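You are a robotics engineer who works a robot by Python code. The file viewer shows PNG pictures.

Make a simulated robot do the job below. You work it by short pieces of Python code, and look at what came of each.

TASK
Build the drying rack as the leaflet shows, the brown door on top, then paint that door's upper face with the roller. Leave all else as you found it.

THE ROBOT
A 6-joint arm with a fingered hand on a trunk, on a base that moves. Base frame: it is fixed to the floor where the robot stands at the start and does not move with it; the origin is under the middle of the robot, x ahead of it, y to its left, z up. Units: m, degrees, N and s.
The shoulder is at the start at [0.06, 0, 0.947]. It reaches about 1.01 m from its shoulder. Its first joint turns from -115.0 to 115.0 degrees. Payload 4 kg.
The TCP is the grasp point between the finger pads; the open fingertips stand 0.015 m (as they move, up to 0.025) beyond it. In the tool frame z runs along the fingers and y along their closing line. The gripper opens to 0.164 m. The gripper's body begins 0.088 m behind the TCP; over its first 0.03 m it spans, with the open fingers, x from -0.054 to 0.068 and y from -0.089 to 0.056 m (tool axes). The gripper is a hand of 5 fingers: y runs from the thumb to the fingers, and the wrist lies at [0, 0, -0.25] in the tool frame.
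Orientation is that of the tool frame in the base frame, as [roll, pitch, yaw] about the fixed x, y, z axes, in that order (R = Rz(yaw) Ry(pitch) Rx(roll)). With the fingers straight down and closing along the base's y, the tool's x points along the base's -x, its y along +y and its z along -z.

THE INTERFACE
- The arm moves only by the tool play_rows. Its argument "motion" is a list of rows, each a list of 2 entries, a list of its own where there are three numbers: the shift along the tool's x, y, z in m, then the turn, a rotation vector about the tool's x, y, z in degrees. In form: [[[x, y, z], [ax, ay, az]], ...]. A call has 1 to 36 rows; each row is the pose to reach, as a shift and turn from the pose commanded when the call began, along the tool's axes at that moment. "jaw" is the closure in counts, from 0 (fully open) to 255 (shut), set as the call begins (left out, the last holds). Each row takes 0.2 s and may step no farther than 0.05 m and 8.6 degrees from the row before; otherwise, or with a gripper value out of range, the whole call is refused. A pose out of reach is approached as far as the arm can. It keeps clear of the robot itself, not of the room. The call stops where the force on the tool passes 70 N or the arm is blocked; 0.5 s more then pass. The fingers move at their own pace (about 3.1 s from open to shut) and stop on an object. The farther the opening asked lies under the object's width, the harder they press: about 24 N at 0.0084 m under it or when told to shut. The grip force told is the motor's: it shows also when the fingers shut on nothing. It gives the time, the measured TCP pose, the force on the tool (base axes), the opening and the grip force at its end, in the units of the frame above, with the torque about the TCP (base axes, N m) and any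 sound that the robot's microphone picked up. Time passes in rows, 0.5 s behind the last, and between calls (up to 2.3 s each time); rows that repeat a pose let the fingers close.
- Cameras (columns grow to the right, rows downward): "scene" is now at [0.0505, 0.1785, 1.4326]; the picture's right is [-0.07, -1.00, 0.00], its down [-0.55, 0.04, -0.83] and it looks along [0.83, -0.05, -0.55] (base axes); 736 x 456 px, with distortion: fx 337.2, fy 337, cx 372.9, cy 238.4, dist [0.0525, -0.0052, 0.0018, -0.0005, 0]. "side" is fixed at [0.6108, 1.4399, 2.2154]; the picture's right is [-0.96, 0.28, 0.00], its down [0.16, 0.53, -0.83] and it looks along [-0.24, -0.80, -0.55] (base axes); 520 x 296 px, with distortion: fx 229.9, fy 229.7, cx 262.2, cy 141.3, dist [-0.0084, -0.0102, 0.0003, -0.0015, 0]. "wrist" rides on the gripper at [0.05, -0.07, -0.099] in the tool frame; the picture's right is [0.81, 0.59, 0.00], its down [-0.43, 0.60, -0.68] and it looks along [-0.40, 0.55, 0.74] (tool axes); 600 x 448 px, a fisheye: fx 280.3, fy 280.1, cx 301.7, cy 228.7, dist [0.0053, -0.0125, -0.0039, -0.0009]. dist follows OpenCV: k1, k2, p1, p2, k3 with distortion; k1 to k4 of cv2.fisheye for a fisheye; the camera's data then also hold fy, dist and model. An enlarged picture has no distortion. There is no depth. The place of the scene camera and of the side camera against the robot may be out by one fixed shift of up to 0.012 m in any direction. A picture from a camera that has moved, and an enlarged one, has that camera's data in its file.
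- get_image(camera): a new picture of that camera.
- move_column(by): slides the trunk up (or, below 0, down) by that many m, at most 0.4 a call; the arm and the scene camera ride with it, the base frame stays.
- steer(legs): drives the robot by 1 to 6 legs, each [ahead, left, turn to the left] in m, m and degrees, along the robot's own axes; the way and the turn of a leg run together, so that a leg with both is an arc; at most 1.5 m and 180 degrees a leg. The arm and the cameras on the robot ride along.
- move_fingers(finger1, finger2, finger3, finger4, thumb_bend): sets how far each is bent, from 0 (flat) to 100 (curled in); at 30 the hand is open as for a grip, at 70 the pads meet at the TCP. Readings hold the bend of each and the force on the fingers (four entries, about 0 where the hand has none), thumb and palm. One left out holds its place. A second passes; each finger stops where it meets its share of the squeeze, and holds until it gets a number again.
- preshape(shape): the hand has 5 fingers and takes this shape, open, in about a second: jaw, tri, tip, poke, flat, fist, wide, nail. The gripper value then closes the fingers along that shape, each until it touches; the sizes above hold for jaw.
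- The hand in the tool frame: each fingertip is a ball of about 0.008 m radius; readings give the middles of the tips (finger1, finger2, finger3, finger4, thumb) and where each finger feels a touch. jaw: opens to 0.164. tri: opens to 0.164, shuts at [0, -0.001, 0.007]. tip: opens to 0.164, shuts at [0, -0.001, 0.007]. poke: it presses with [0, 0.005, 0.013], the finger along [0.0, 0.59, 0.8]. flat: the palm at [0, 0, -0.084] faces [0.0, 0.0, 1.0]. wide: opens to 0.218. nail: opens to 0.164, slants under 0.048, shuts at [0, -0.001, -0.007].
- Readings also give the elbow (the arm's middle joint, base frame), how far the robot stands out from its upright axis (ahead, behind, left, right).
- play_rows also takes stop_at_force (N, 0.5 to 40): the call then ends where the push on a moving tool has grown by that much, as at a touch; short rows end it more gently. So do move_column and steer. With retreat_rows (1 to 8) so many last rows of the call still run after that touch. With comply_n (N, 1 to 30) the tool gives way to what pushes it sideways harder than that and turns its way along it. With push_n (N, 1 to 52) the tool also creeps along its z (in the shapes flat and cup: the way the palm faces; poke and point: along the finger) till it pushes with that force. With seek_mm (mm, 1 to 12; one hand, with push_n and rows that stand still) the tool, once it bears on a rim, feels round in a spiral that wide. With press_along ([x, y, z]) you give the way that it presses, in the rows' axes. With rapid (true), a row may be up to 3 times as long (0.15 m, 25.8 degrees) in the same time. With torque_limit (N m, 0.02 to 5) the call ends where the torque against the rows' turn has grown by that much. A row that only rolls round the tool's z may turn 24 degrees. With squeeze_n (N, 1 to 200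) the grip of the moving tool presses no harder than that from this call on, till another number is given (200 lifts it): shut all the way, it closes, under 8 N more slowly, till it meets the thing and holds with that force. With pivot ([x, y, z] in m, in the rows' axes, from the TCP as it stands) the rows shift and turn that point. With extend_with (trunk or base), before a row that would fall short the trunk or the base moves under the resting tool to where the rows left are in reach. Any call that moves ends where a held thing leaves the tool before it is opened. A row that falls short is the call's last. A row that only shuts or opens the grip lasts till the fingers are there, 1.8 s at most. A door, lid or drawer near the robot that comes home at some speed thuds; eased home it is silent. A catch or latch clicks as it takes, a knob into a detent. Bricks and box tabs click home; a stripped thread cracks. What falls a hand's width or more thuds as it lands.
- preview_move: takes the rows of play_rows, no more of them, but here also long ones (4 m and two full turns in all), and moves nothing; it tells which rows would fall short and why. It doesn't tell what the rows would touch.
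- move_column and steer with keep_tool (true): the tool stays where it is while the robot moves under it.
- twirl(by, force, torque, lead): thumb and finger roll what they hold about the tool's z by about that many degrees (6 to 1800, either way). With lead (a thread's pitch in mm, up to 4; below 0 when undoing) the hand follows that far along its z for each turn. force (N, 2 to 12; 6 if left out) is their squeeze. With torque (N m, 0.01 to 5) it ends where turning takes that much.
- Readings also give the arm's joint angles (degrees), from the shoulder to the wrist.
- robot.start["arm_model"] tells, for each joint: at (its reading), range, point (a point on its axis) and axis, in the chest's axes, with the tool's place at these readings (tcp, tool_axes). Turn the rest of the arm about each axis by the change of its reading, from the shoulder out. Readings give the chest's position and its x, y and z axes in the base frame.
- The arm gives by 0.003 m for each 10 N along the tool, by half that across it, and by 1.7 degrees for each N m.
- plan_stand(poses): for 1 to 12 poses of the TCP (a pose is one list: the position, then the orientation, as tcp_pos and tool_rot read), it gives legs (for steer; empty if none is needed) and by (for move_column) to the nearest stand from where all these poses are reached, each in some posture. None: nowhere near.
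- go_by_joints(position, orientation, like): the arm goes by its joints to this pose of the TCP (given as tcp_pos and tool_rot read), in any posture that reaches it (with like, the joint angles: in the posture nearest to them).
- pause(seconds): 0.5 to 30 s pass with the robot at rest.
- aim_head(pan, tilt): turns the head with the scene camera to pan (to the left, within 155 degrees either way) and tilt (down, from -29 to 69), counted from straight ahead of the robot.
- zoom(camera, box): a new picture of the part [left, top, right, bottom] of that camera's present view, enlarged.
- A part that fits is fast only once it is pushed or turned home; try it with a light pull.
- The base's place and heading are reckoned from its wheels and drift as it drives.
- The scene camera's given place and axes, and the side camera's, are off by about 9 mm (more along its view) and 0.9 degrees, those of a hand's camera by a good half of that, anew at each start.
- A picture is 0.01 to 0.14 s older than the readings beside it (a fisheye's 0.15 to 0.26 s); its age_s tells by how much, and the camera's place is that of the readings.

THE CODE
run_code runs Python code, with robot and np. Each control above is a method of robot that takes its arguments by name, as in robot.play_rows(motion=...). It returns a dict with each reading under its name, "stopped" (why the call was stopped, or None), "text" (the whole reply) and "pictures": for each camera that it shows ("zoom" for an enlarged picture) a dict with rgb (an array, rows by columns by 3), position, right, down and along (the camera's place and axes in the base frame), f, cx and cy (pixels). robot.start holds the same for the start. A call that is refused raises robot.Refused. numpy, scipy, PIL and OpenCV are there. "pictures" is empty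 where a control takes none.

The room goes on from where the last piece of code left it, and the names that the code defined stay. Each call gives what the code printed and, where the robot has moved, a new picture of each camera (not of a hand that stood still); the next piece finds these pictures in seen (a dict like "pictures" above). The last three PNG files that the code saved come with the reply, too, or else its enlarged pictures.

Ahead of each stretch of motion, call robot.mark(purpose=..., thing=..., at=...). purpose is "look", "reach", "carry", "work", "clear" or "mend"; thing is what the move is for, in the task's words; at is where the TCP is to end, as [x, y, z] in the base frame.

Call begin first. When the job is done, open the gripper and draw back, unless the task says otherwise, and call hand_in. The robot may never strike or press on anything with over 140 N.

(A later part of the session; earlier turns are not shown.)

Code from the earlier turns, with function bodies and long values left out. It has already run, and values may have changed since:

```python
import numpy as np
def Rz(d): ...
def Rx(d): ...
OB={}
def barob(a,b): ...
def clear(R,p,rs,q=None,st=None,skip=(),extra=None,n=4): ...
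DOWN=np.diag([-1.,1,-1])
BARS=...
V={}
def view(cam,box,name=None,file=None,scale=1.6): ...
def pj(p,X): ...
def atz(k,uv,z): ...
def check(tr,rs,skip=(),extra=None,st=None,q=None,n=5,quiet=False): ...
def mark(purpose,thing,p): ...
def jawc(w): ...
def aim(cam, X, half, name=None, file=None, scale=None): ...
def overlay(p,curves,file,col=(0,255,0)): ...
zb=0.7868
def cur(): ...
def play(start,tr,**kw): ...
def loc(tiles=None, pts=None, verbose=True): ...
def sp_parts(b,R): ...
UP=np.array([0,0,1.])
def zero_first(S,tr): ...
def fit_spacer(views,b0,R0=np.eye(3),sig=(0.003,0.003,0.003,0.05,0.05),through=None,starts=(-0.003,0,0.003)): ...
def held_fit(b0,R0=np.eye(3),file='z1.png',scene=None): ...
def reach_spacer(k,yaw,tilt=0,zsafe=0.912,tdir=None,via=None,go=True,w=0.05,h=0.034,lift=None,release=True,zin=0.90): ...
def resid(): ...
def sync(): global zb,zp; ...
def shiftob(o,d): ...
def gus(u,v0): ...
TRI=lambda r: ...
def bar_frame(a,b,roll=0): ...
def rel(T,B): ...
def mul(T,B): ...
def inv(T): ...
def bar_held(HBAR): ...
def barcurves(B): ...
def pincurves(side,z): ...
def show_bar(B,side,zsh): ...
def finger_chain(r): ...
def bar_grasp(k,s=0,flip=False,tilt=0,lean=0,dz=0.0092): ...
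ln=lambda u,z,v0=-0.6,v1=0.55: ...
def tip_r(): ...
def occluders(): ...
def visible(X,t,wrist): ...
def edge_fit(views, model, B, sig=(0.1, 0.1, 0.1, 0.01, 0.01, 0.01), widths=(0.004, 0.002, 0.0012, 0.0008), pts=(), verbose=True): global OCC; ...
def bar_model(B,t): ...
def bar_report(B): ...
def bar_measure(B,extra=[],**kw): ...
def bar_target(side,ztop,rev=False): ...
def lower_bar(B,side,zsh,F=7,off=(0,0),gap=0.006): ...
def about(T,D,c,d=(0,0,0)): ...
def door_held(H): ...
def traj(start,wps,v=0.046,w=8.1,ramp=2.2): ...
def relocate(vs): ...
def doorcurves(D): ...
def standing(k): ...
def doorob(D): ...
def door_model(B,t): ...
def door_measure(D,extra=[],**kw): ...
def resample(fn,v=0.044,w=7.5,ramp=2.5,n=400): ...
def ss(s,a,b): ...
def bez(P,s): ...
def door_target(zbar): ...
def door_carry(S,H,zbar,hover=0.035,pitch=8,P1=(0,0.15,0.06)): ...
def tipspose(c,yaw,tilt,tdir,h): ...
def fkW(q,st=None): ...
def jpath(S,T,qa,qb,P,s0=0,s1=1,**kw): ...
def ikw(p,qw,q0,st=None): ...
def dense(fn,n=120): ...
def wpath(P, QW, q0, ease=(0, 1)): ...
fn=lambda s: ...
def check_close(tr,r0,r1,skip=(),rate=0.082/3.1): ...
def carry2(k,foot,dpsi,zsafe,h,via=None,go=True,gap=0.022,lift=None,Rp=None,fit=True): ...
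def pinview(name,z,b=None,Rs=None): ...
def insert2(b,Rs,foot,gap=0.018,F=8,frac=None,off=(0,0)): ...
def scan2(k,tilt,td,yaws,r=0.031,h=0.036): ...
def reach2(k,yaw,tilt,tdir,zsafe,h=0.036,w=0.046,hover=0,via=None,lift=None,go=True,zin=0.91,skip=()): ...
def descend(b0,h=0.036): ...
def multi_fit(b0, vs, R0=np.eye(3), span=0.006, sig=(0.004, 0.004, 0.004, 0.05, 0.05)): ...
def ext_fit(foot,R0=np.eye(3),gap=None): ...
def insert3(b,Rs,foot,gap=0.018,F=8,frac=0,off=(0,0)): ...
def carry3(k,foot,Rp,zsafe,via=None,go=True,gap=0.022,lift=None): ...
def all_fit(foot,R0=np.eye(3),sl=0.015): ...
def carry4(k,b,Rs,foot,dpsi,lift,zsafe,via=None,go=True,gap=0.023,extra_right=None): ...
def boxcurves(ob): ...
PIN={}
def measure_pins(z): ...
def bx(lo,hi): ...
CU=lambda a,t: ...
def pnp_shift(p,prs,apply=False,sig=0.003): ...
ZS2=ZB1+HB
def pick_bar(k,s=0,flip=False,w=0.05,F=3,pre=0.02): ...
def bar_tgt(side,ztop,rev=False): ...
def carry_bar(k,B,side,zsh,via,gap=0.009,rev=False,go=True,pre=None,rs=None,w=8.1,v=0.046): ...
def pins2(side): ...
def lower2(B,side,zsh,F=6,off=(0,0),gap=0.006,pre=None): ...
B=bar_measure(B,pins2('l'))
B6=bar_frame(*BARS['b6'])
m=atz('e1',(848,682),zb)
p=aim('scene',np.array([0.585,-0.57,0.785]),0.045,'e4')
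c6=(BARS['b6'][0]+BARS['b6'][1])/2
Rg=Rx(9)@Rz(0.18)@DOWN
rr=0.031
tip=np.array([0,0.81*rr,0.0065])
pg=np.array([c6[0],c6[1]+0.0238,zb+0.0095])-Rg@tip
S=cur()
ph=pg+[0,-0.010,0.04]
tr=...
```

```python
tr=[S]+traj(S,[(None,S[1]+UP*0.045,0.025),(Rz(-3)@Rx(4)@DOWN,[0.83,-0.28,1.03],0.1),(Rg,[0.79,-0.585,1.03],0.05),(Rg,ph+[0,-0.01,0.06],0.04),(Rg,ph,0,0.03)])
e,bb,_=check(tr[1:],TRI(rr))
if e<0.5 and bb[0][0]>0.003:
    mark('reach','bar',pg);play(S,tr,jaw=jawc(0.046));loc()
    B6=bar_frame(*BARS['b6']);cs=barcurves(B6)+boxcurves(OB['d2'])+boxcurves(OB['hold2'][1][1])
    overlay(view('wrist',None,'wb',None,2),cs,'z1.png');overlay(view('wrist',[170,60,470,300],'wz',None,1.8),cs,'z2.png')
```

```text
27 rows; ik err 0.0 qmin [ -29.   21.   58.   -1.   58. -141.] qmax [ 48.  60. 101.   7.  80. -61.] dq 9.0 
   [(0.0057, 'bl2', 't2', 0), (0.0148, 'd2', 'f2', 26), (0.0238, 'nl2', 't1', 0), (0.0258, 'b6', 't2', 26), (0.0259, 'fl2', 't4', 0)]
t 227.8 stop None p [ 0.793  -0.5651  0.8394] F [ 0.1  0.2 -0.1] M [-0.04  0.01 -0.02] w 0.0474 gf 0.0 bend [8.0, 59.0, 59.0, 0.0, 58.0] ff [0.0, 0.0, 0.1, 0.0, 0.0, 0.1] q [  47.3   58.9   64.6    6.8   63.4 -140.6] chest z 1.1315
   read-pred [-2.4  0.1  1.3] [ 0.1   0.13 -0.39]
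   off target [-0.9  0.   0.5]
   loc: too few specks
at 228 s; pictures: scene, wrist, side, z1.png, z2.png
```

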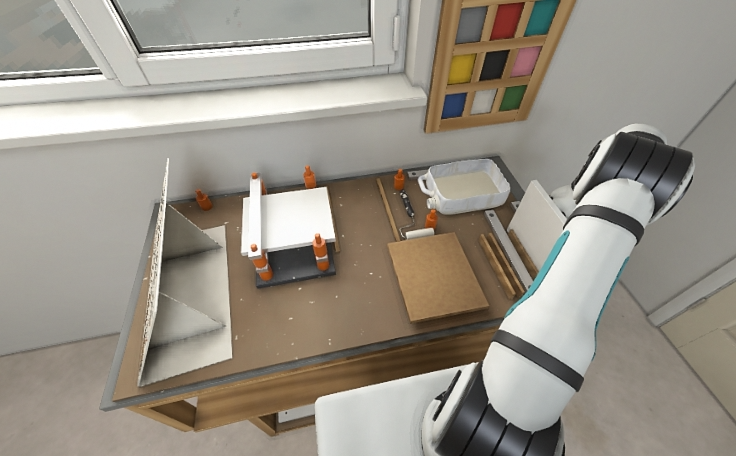

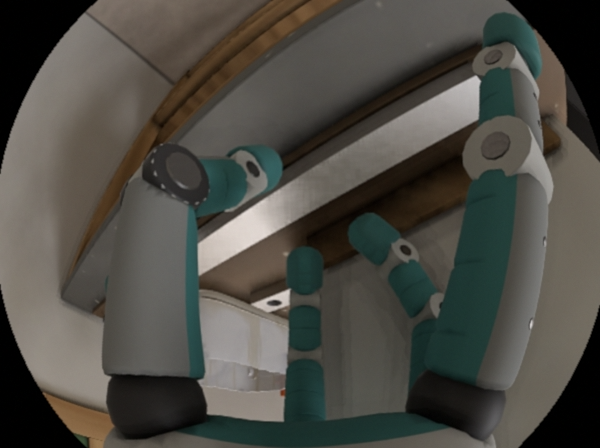

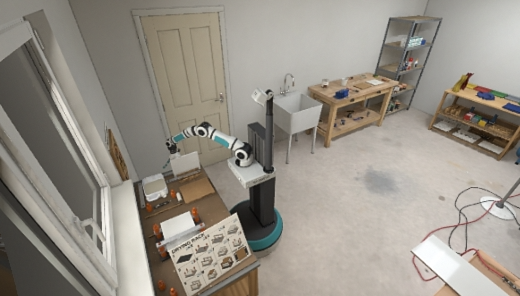

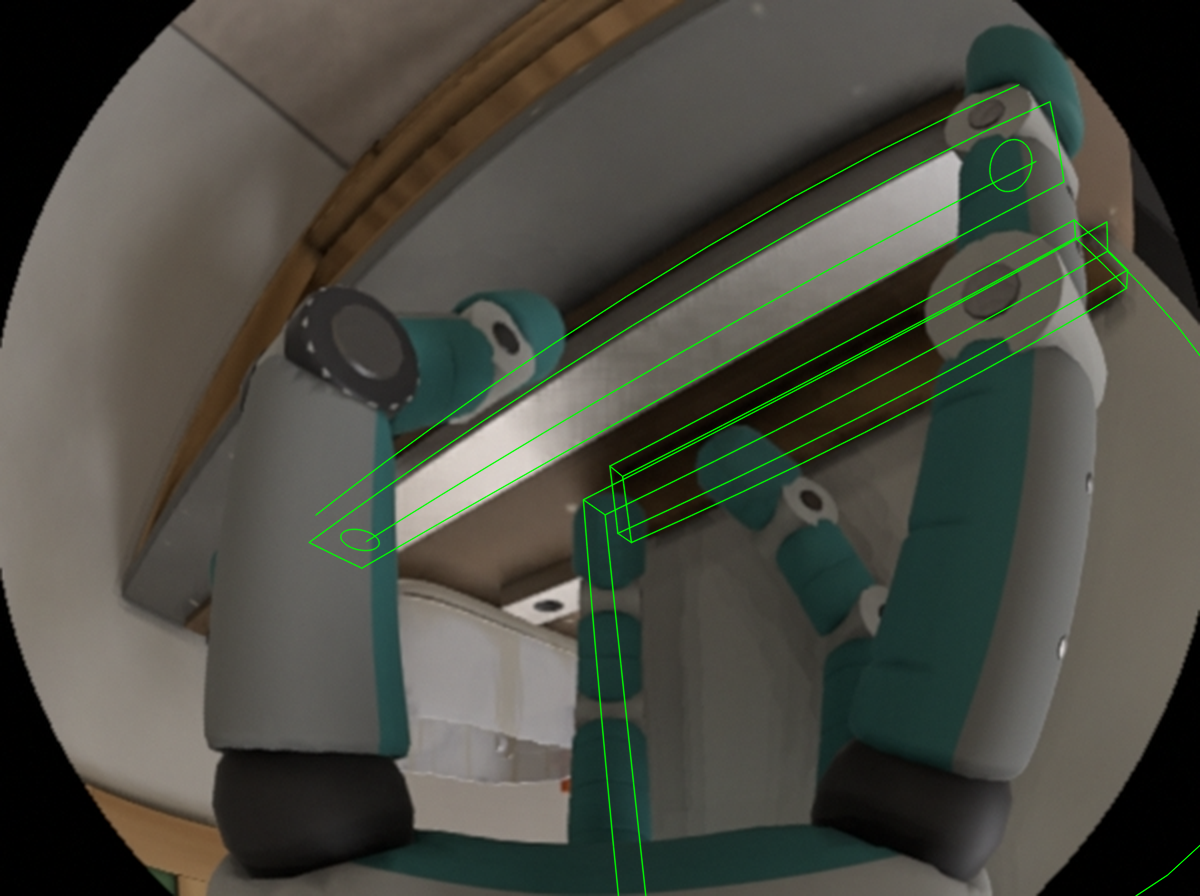

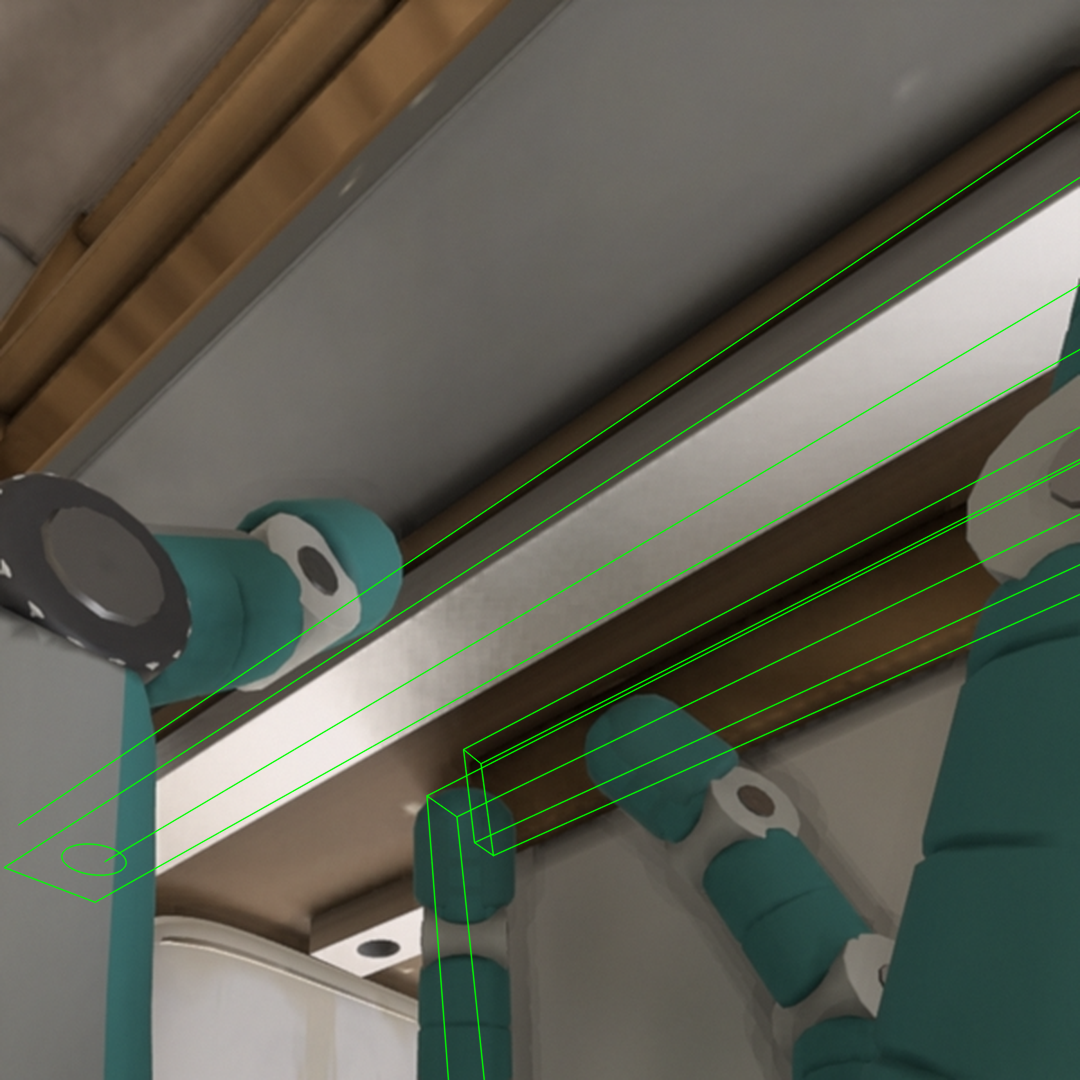

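```python
def model6(B,c):
    ln=lambda a,b:np.linspace(a,b,30)
    return [ln([-0.15,0.0138,0],[0.15,0.0138,0]),ln([-0.15,-0.0138,0],[0.15,-0.0138,0])]
Bn=edge_fit([V['wb'],V['wz']],model6,B6,sig=(0.0001,0.005,0.005,0.0001,0.003,0.002),widths=(0.003,0.002,0.0012,0.0008))
print(Bn[1]-B6[1]);dd=Bn[1]-B6[1]
overlay(V['wz'],barcurves(Bn)+[c+dd for c in boxcurves(OB['hold2'][1][1])],'z2.png')
```

```text
edges [35, 34] med 0.31 moved [0.  1.4 0.4] [-0.   -0.2   0.24]
[-0.      0.0014  0.0004]
at 228 s; pictures: z2.png
```

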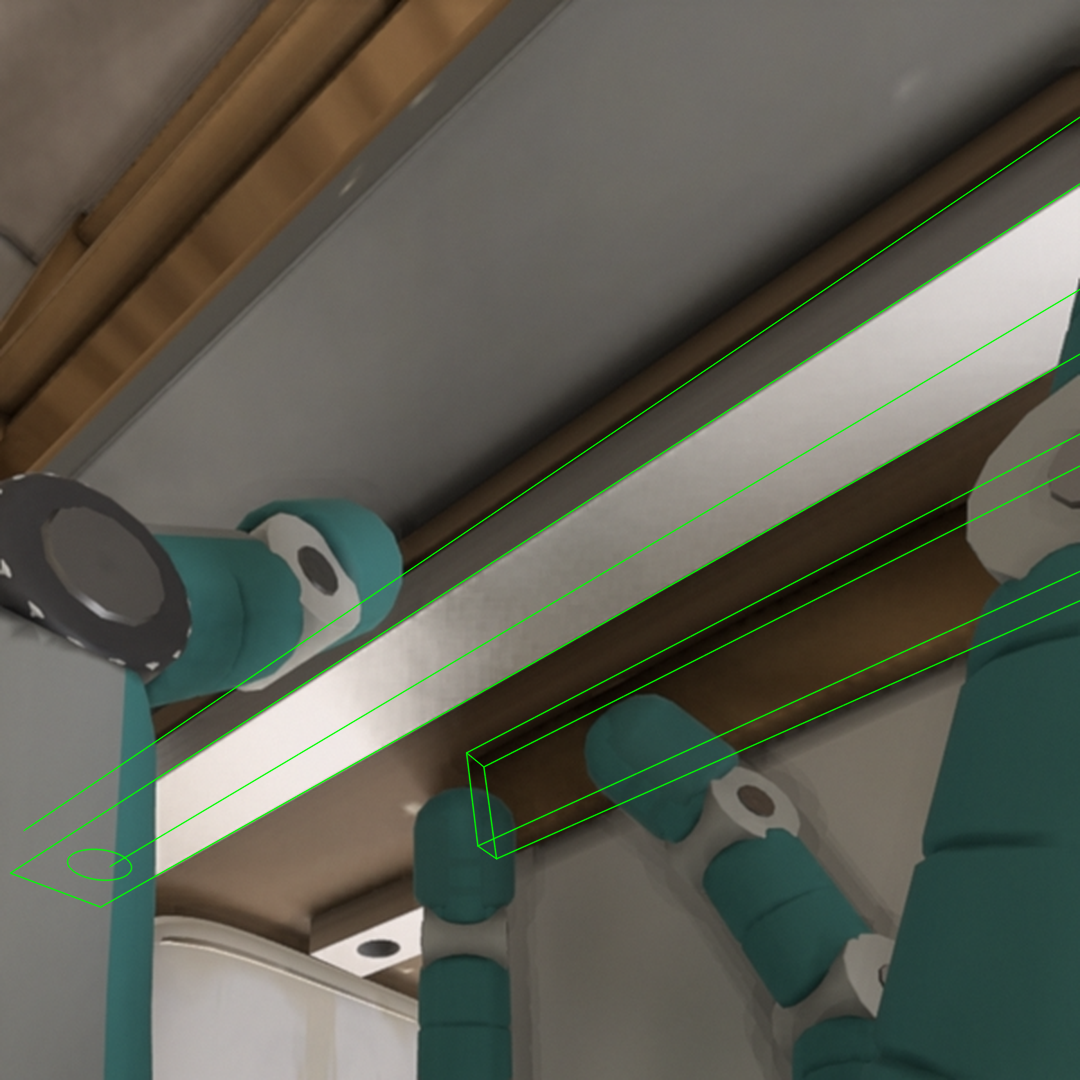

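```python
S=cur();pg2=pg+dd+[0,-0.0008,0]
tr=traj(S,[(Rg,pg2+UP*0.018,0.004,0.006),(Rg,pg2-UP*0.003,0,0.004)],ramp=1)
r=play(S,tr,stop_at_force=3);print(r['fingertips'])
overlay(view('wrist',[170,60,470,300],'wz',None,1.8),barcurves(Bn),'z2.png')
```

```text
t 230.7 stop stopped in row 11: the force on the tool changed by as much as was asked; the commanded pose now lies on the row's line, as far along as the tool got p [ 0.7927 -0.5533  0.801 ] F [-0.1 -0.2  1. ] M [ 0.01 -0.01  0.  ] w 0.0473 gf 0.0 bend [8.0, 59.0, 59.0, 0.0, 58.0] ff [0.0, 0.4, 1.0, 0.1, 0.0, 0.0] q [  46.6   61.4   66.2    7.2   59.4 -140.6] chest z 1.1315
   >> ['touch: [-, [0.0211, 0.0203, 0.0167], [-0.0211, 0.0211, 0.0151], -, -]', "stopped in row 11: the force on the tool changed by as much as was asked; the commanded pose now lies on the row's line, as far along as the tool got"]
   off target [-1.2  1.3  4.7]
[[0.1095, -0.0353, -0.0066], [0.0176, 0.0247, 0.0063], [-0.0172, 0.0254, 0.0051], [-0.1122, -0.0364, -0.0109], [0.0004, -0.0304, 0.0059]]
at 231 s; pictures: scene, wrist, side, z2.png
```

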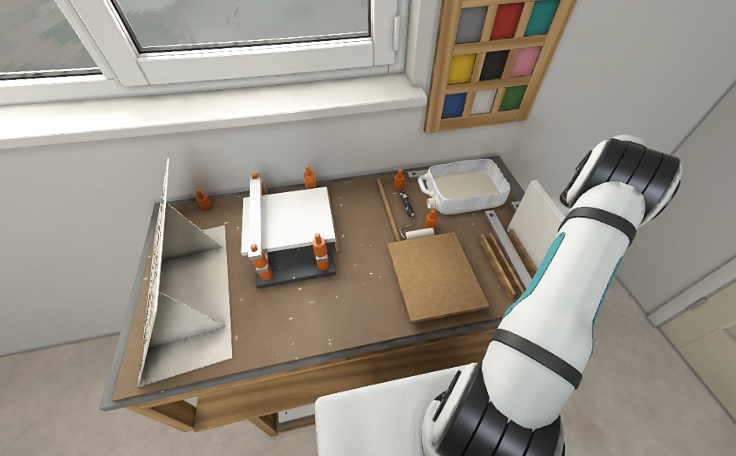

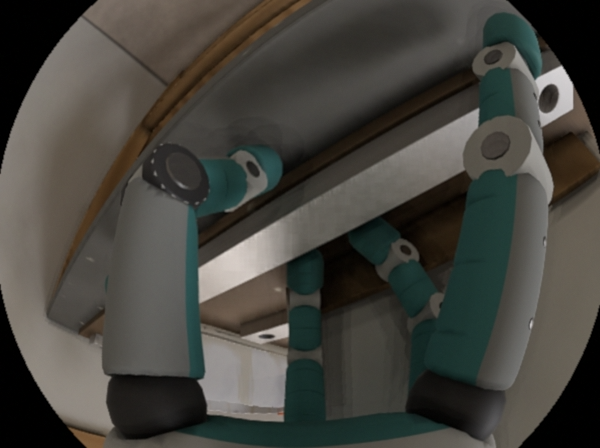

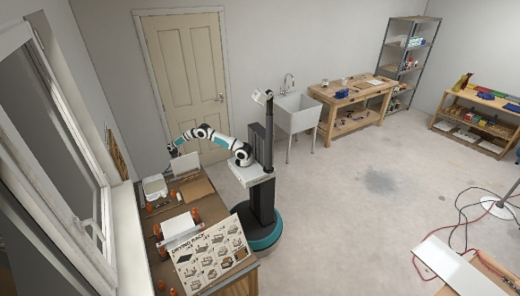

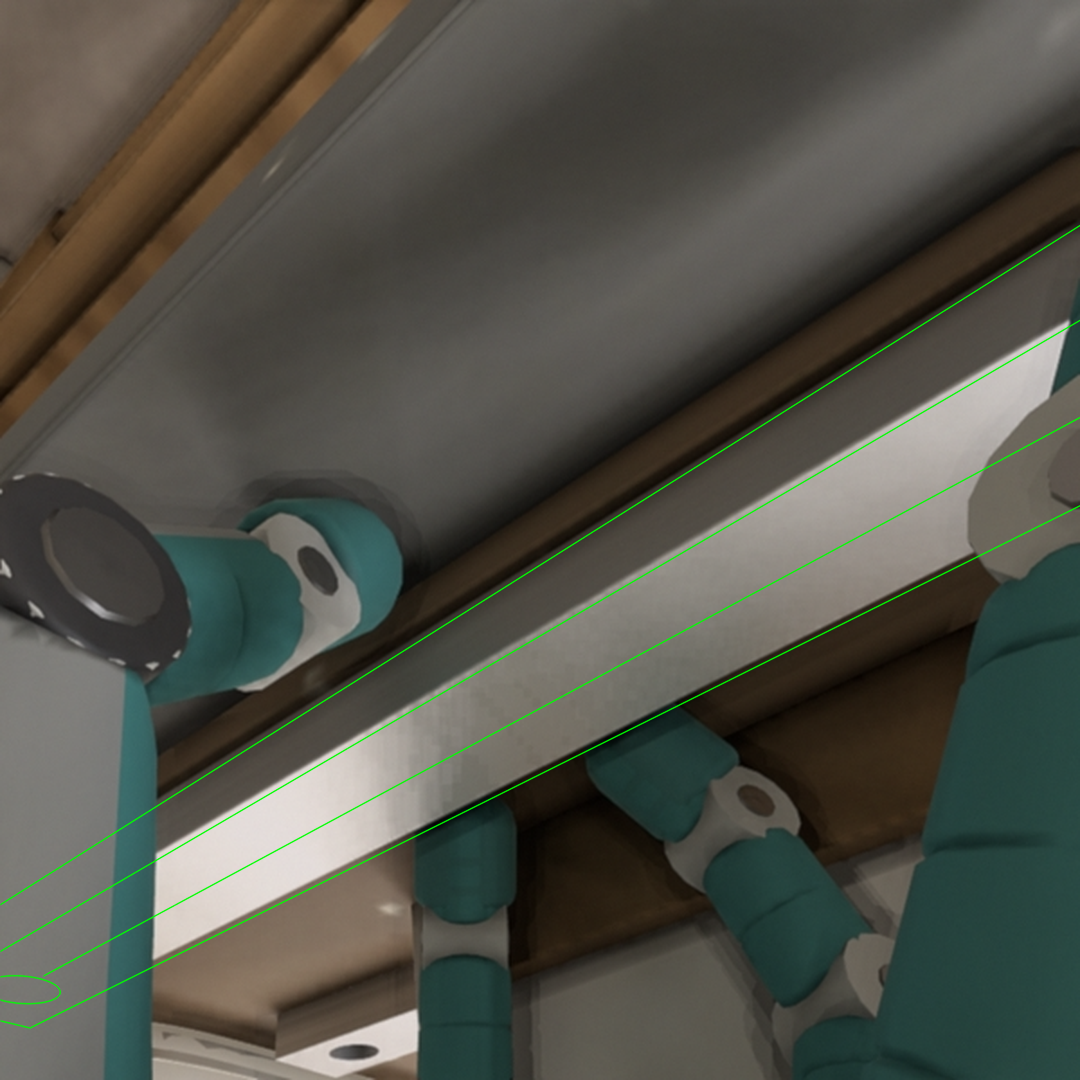

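```python
S=cur();r=play(S,[(S[0],S[1]+UP*0.0005)]*4,jaw=255);print(r['fingertips'])
vs=[view('wrist',None,'wb',None,2),view('wrist',[170,60,470,300],'wz',None,1.8)]
B=edge_fit(vs,bar_model,Bn,sig=(0.1,0.01,0.02,0.003,0.003,0.002),widths=(0.003,0.002,0.0012,0.0008));print(rel(cur(),B))
overlay(vs[0],barcurves(B),'z1.png');overlay(vs[1],barcurves(B),'z2.png')
```

```text
t 232.6 stop None p [ 0.7925 -0.5538  0.8014] F [ 0.4 -0.6  1.2] M [-0.03 -0.01  0.03] w 0.0286 gf 23.9 bend [17.0, 66.0, 66.0, 17.0, 63.0] ff [0.0, 11.6, 11.5, 0.0, 23.8, 0.1] q [  46.7   61.3   66.4    7.1   59.2 -140.6] chest z 1.1315
   read-pred [-0.3 -1.1 -0.4] [-0.1  -0.05 -0.02]
   >> ['mean force: [-0.13, -0.03, 1.58]', 'touch: [-, [0.0072, 0.0108, 0.0047], [-0.0083, 0.0105, 0.0045], -, [0.0002, -0.0173, 0.0055]]']
   off target [-0.2 -0.5 -0.1]
[[0.0993, -0.0327, 0.0], [0.0069, 0.0158, 0.0047], [-0.0077, 0.0153, 0.0057], [-0.1001, -0.033, 0.0], [-0.0004, -0.021, 0.0057]]
  edges [41, 36] med 0.21 moved [-0.  -3.5  0. ] [ 6.09  0.05 -0.25]
(array([[-1.    ,  0.0066,  0.0041],
       [ 0.0068,  0.9986,  0.0533],
       [-0.0038,  0.0533, -0.9986]]), array([-0.0013, -0.0015, -0.    ]))
at 233 s; pictures: scene, wrist, side, z1.png, z2.png
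```

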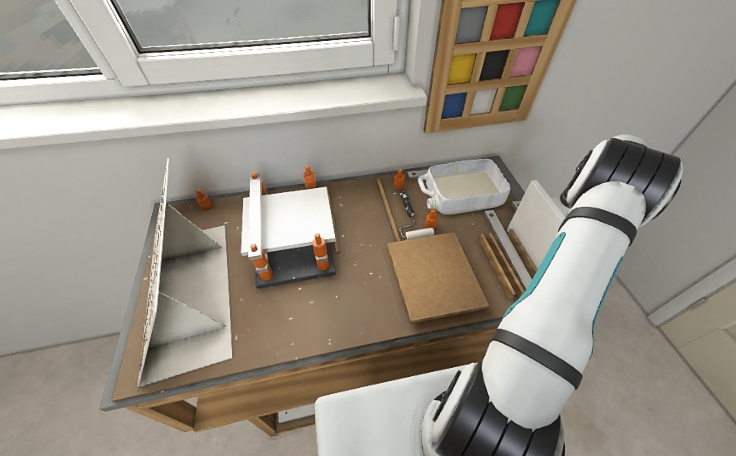

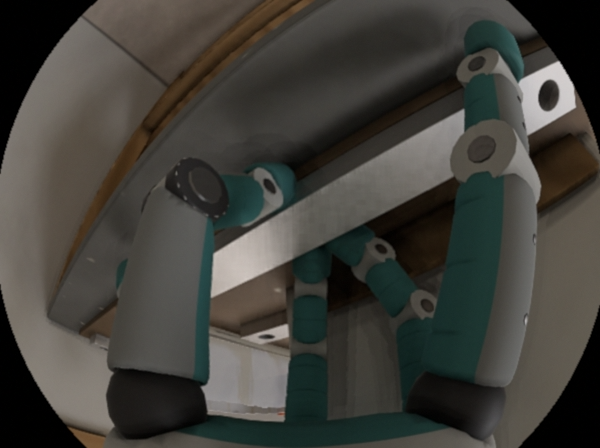

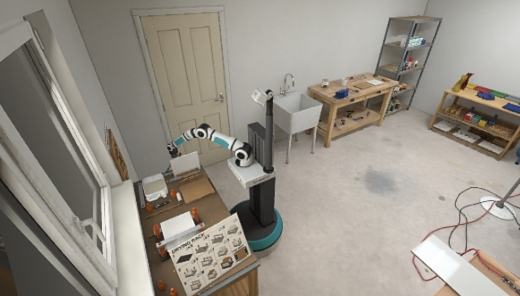

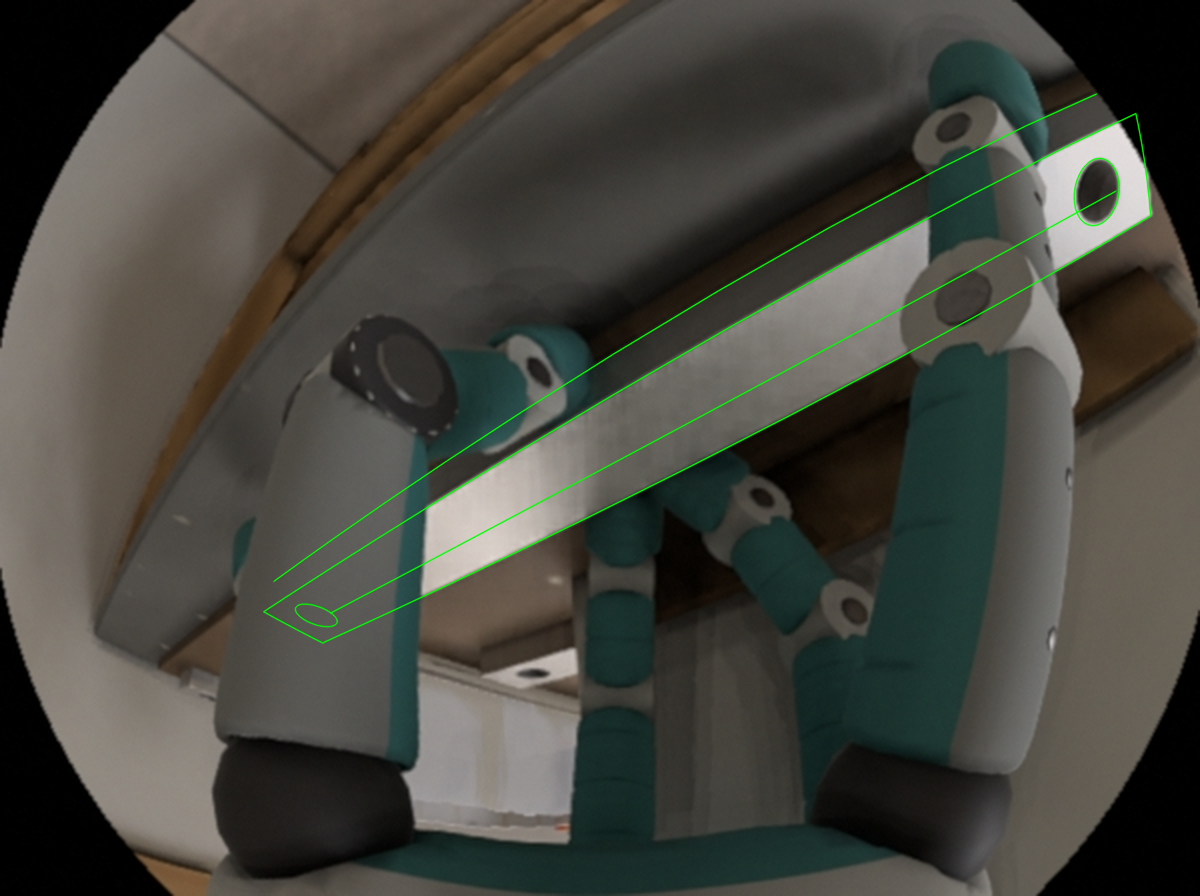

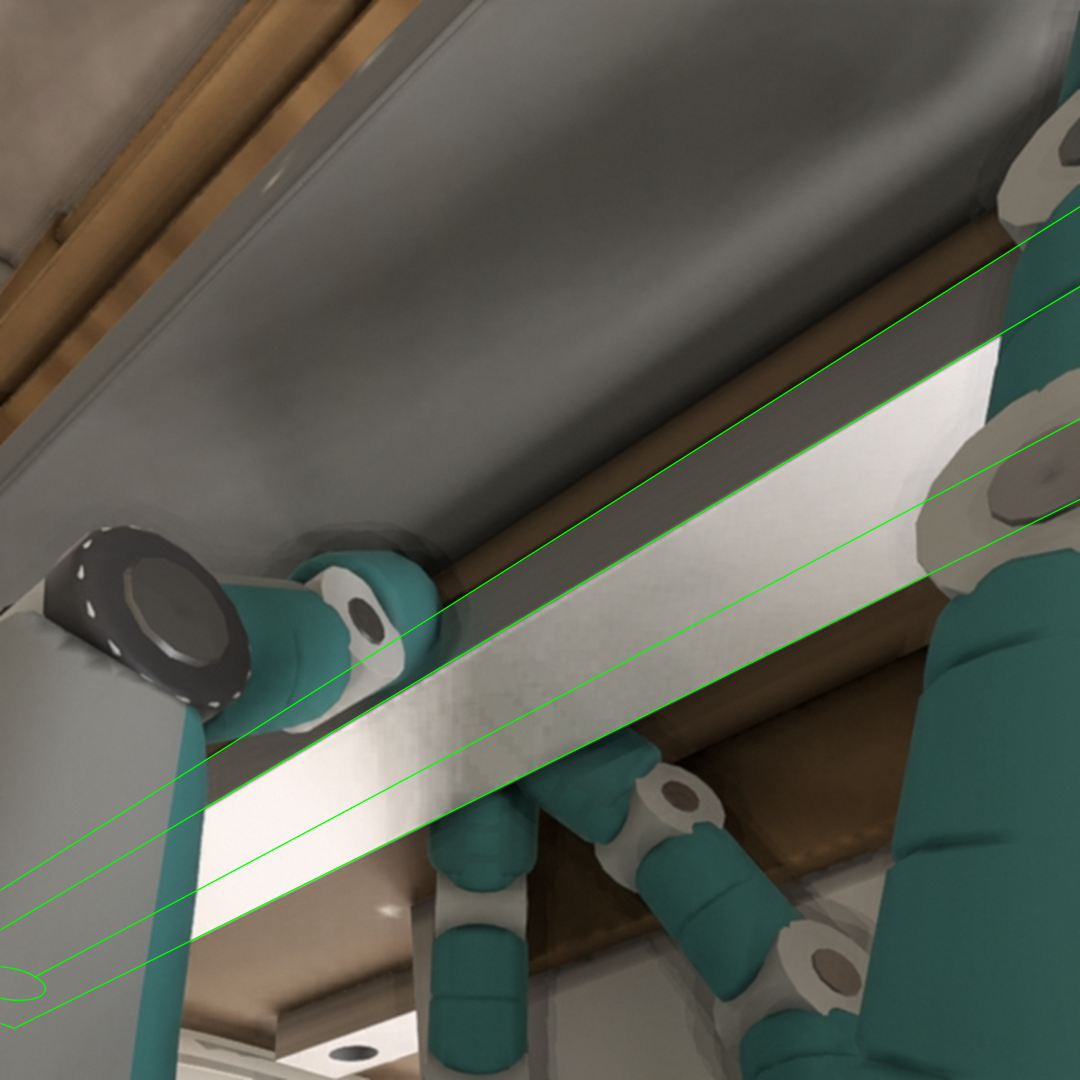

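```python
B1=carry_bar('b6',B,'r',ZS2,lambda S,T:[(None,S[1]+[0,-0.012,0.05],0.03,0.025),(None,[0.79,-0.57,1.035],0.04),(T[0],[0.83,-0.30,1.03],0.12),(T[0],T[1]+UP*0.025,0.03)])
if B1: B=bar_measure(B1,pins2('r'));print(PIN)
```

```text
24 rows; ik err 0.0 qmin [ -15.   23.   60.    3.   60. -141.] qmax [ 48.  60.  98.   7.  79. -76.] dq 8.0 
   [(0.0092, 'fr2', 'held', 23), (0.0092, 'nr2', 'held', 23), (0.0129, 'tray', 'held', 0), (0.0142, 'd2', 'f2', 0), (0.0171, 'hold2', 'f2', 0)]
t 238.6 stop None p [0.9444 0.0796 0.9559] F [-0.6 -0.4 -0.6] M [-0.01  0.01  0.01] w 0.0279 gf 24.1 bend [20.0, 65.0, 65.0, 26.0, 62.0] ff [0.0, 13.7, 13.4, 0.0, 27.1, 0.0] q [-15.3  41.1  78.    3.5  60.3 -76.6] chest z 1.1299
   >> ['touch: [-, [0.0108, 0.009, 0.0055], [-0.011, 0.0105, 0.005], -, [0.0001, -0.0189, 0.0062]]']
   off target [-4.1  0.7 -4.7]
   loc 4 specks rms 0.36 delta [-0.8  1.   0.8] [0.01 0.01 0.02] sd [0.5 0.5 0.5] p [0.9437 0.0806 0.9567]
  edges [51, 130, 20] med 0.53 moved [ 0.9 -2.9  0.1] [ 0.5  -0.07  0.02]
  holes [0.816  0.0749 0.9568] [1.076  0.0777 0.9568] roll 0.5 pitch 0.0
{'nl': array([0.8186, 0.2282, 0.9376]), 'nr': array([0.8201, 0.0765, 0.9377]), 'fl': array([1.0779, 0.2281, 0.9376]), 'fr': array([1.0796, 0.0784, 0.9377])}
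at 239 s; pictures: scene, wrist, side, z1.png, z2.png, z3.png
```

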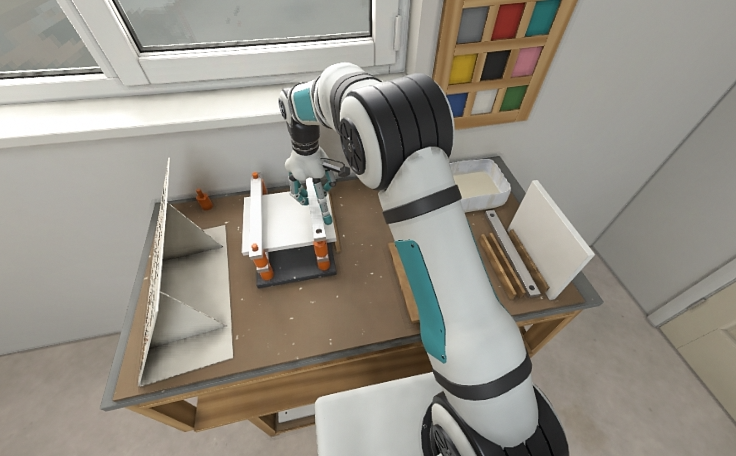

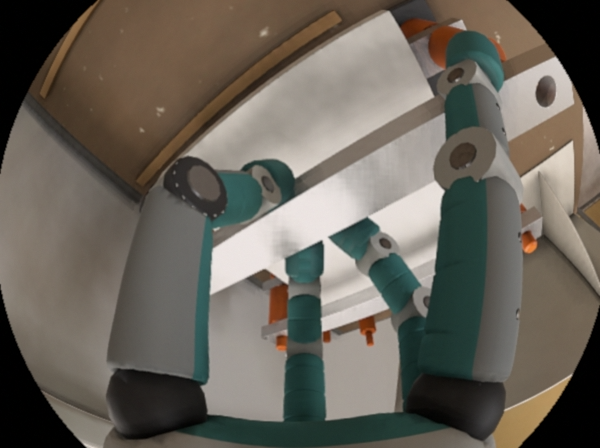

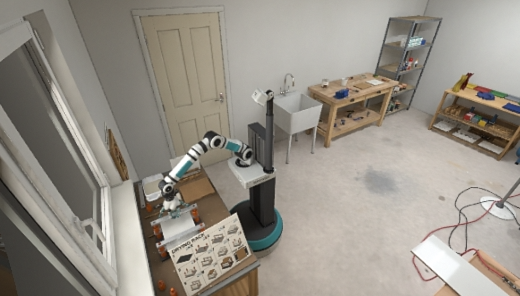

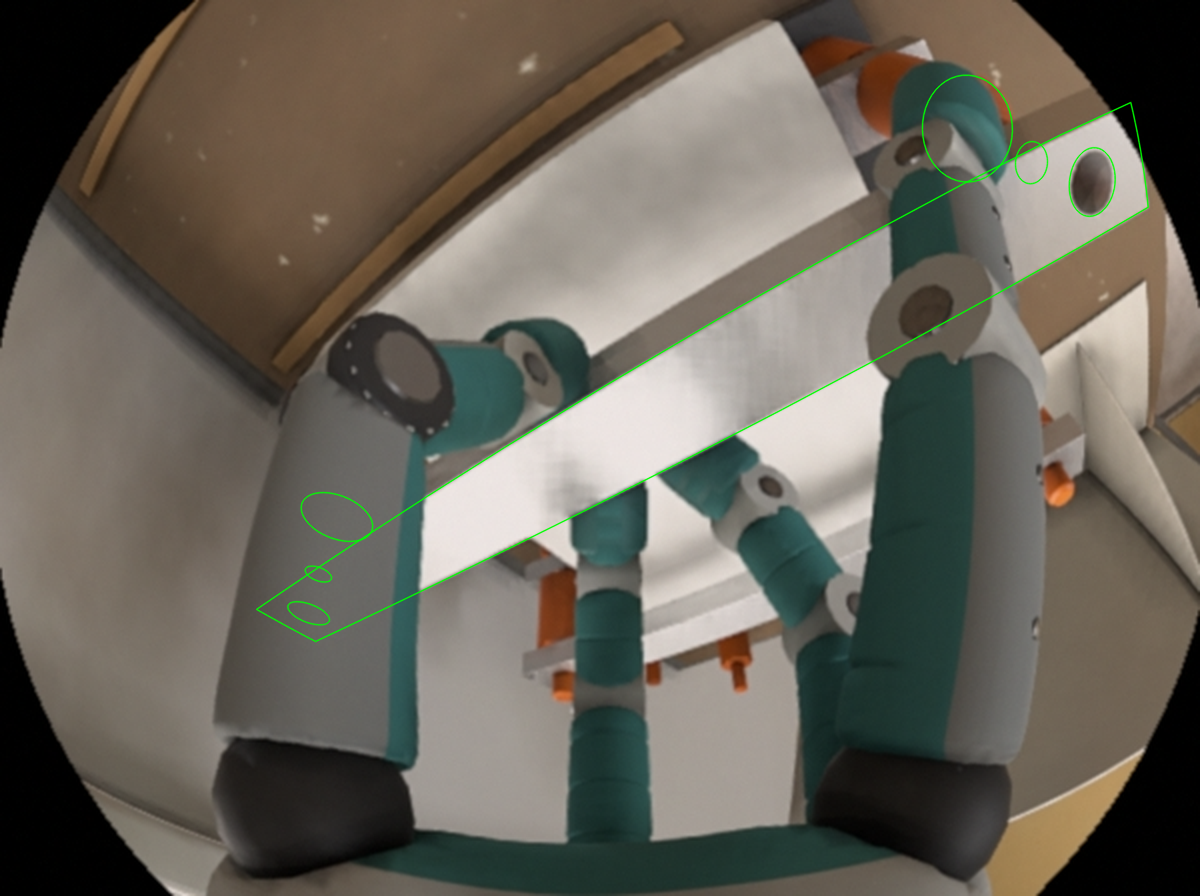

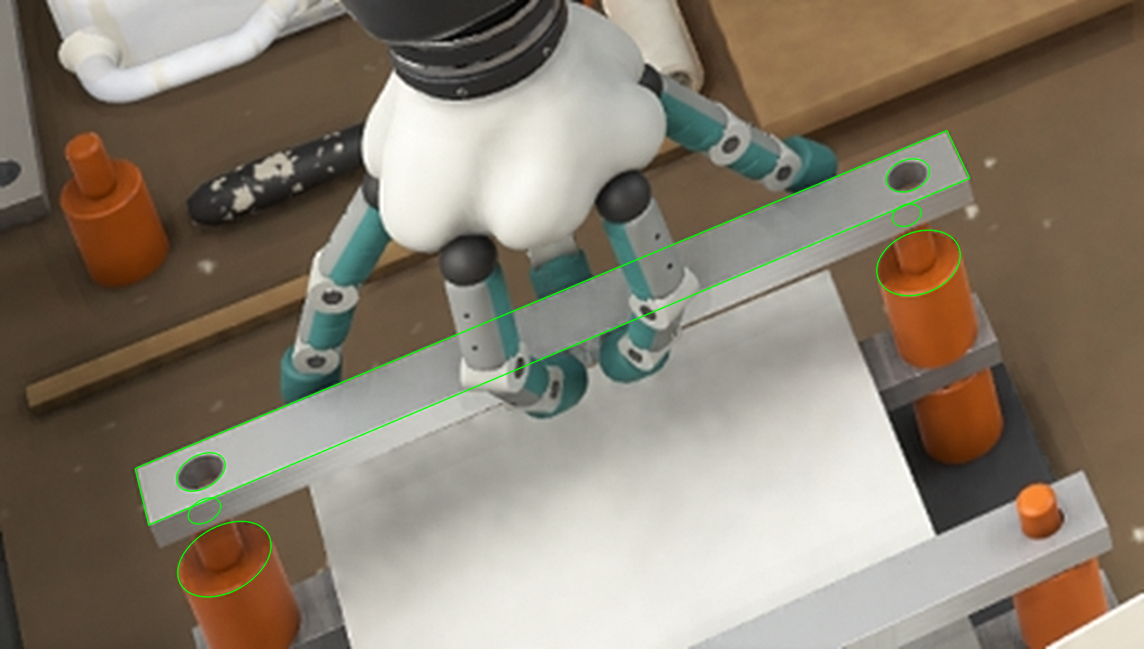

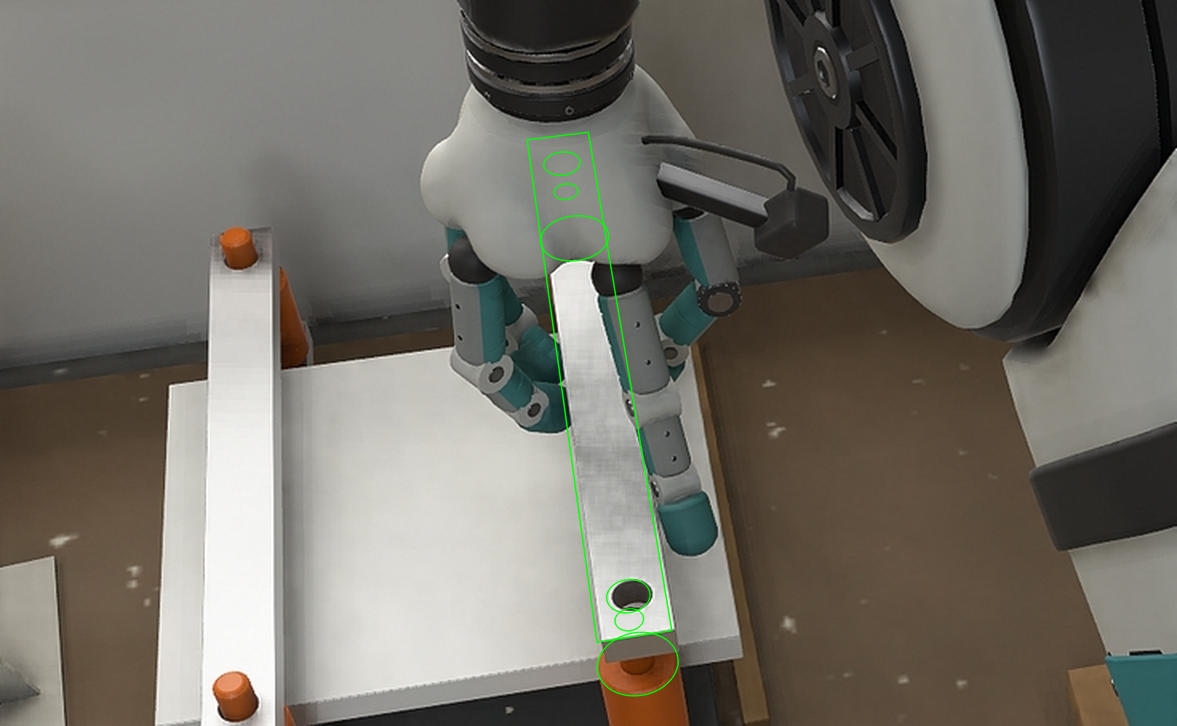

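```python
B=lower2((B[0],B[1]+[0,-0.001,-0.0012]),'r',ZS2,gap=0.004)
B=bar_measure(B,pins2('r'))
```

```text
t 241.0 stop None p [0.9482 0.0817 0.924 ] F [-1.6 -0.6  1.1] M [0.01 0.04 0.  ] w 0.0282 gf 23.9 bend [20.0, 65.0, 65.0, 26.0, 62.0] ff [0.1, 14.5, 13.2, 0.1, 28.4, 0.0] q [-15.8  44.3  77.4   2.7  57.5 -75.8] chest z 1.1299
   >> ['touch: [-, [0.0112, 0.0091, 0.0065], [-0.0104, 0.0095, 0.0051], -, [0.0007, -0.0183, 0.0059]]']
   off target [ 0.6 -1.   3.3]
   loc 4 specks rms 0.35 delta [-0.9  0.7  1.3] [-0.    0.04  0.15] sd [0.4 0.4 0.5] p [0.9472 0.0824 0.9252]
   above seat [-0.3 -0.4  0.5]
  edges [43, 124, 56] med 0.48 moved [0.9 1.3 0.6] [ 0.11  0.25 -0.09]
  holes [0.8204 0.0773 0.9248] [1.0804 0.0794 0.9248] roll -0.1 pitch 0.0
at 241 s; pictures: scene, wrist, side, z1.png, z2.png, z3.png
```

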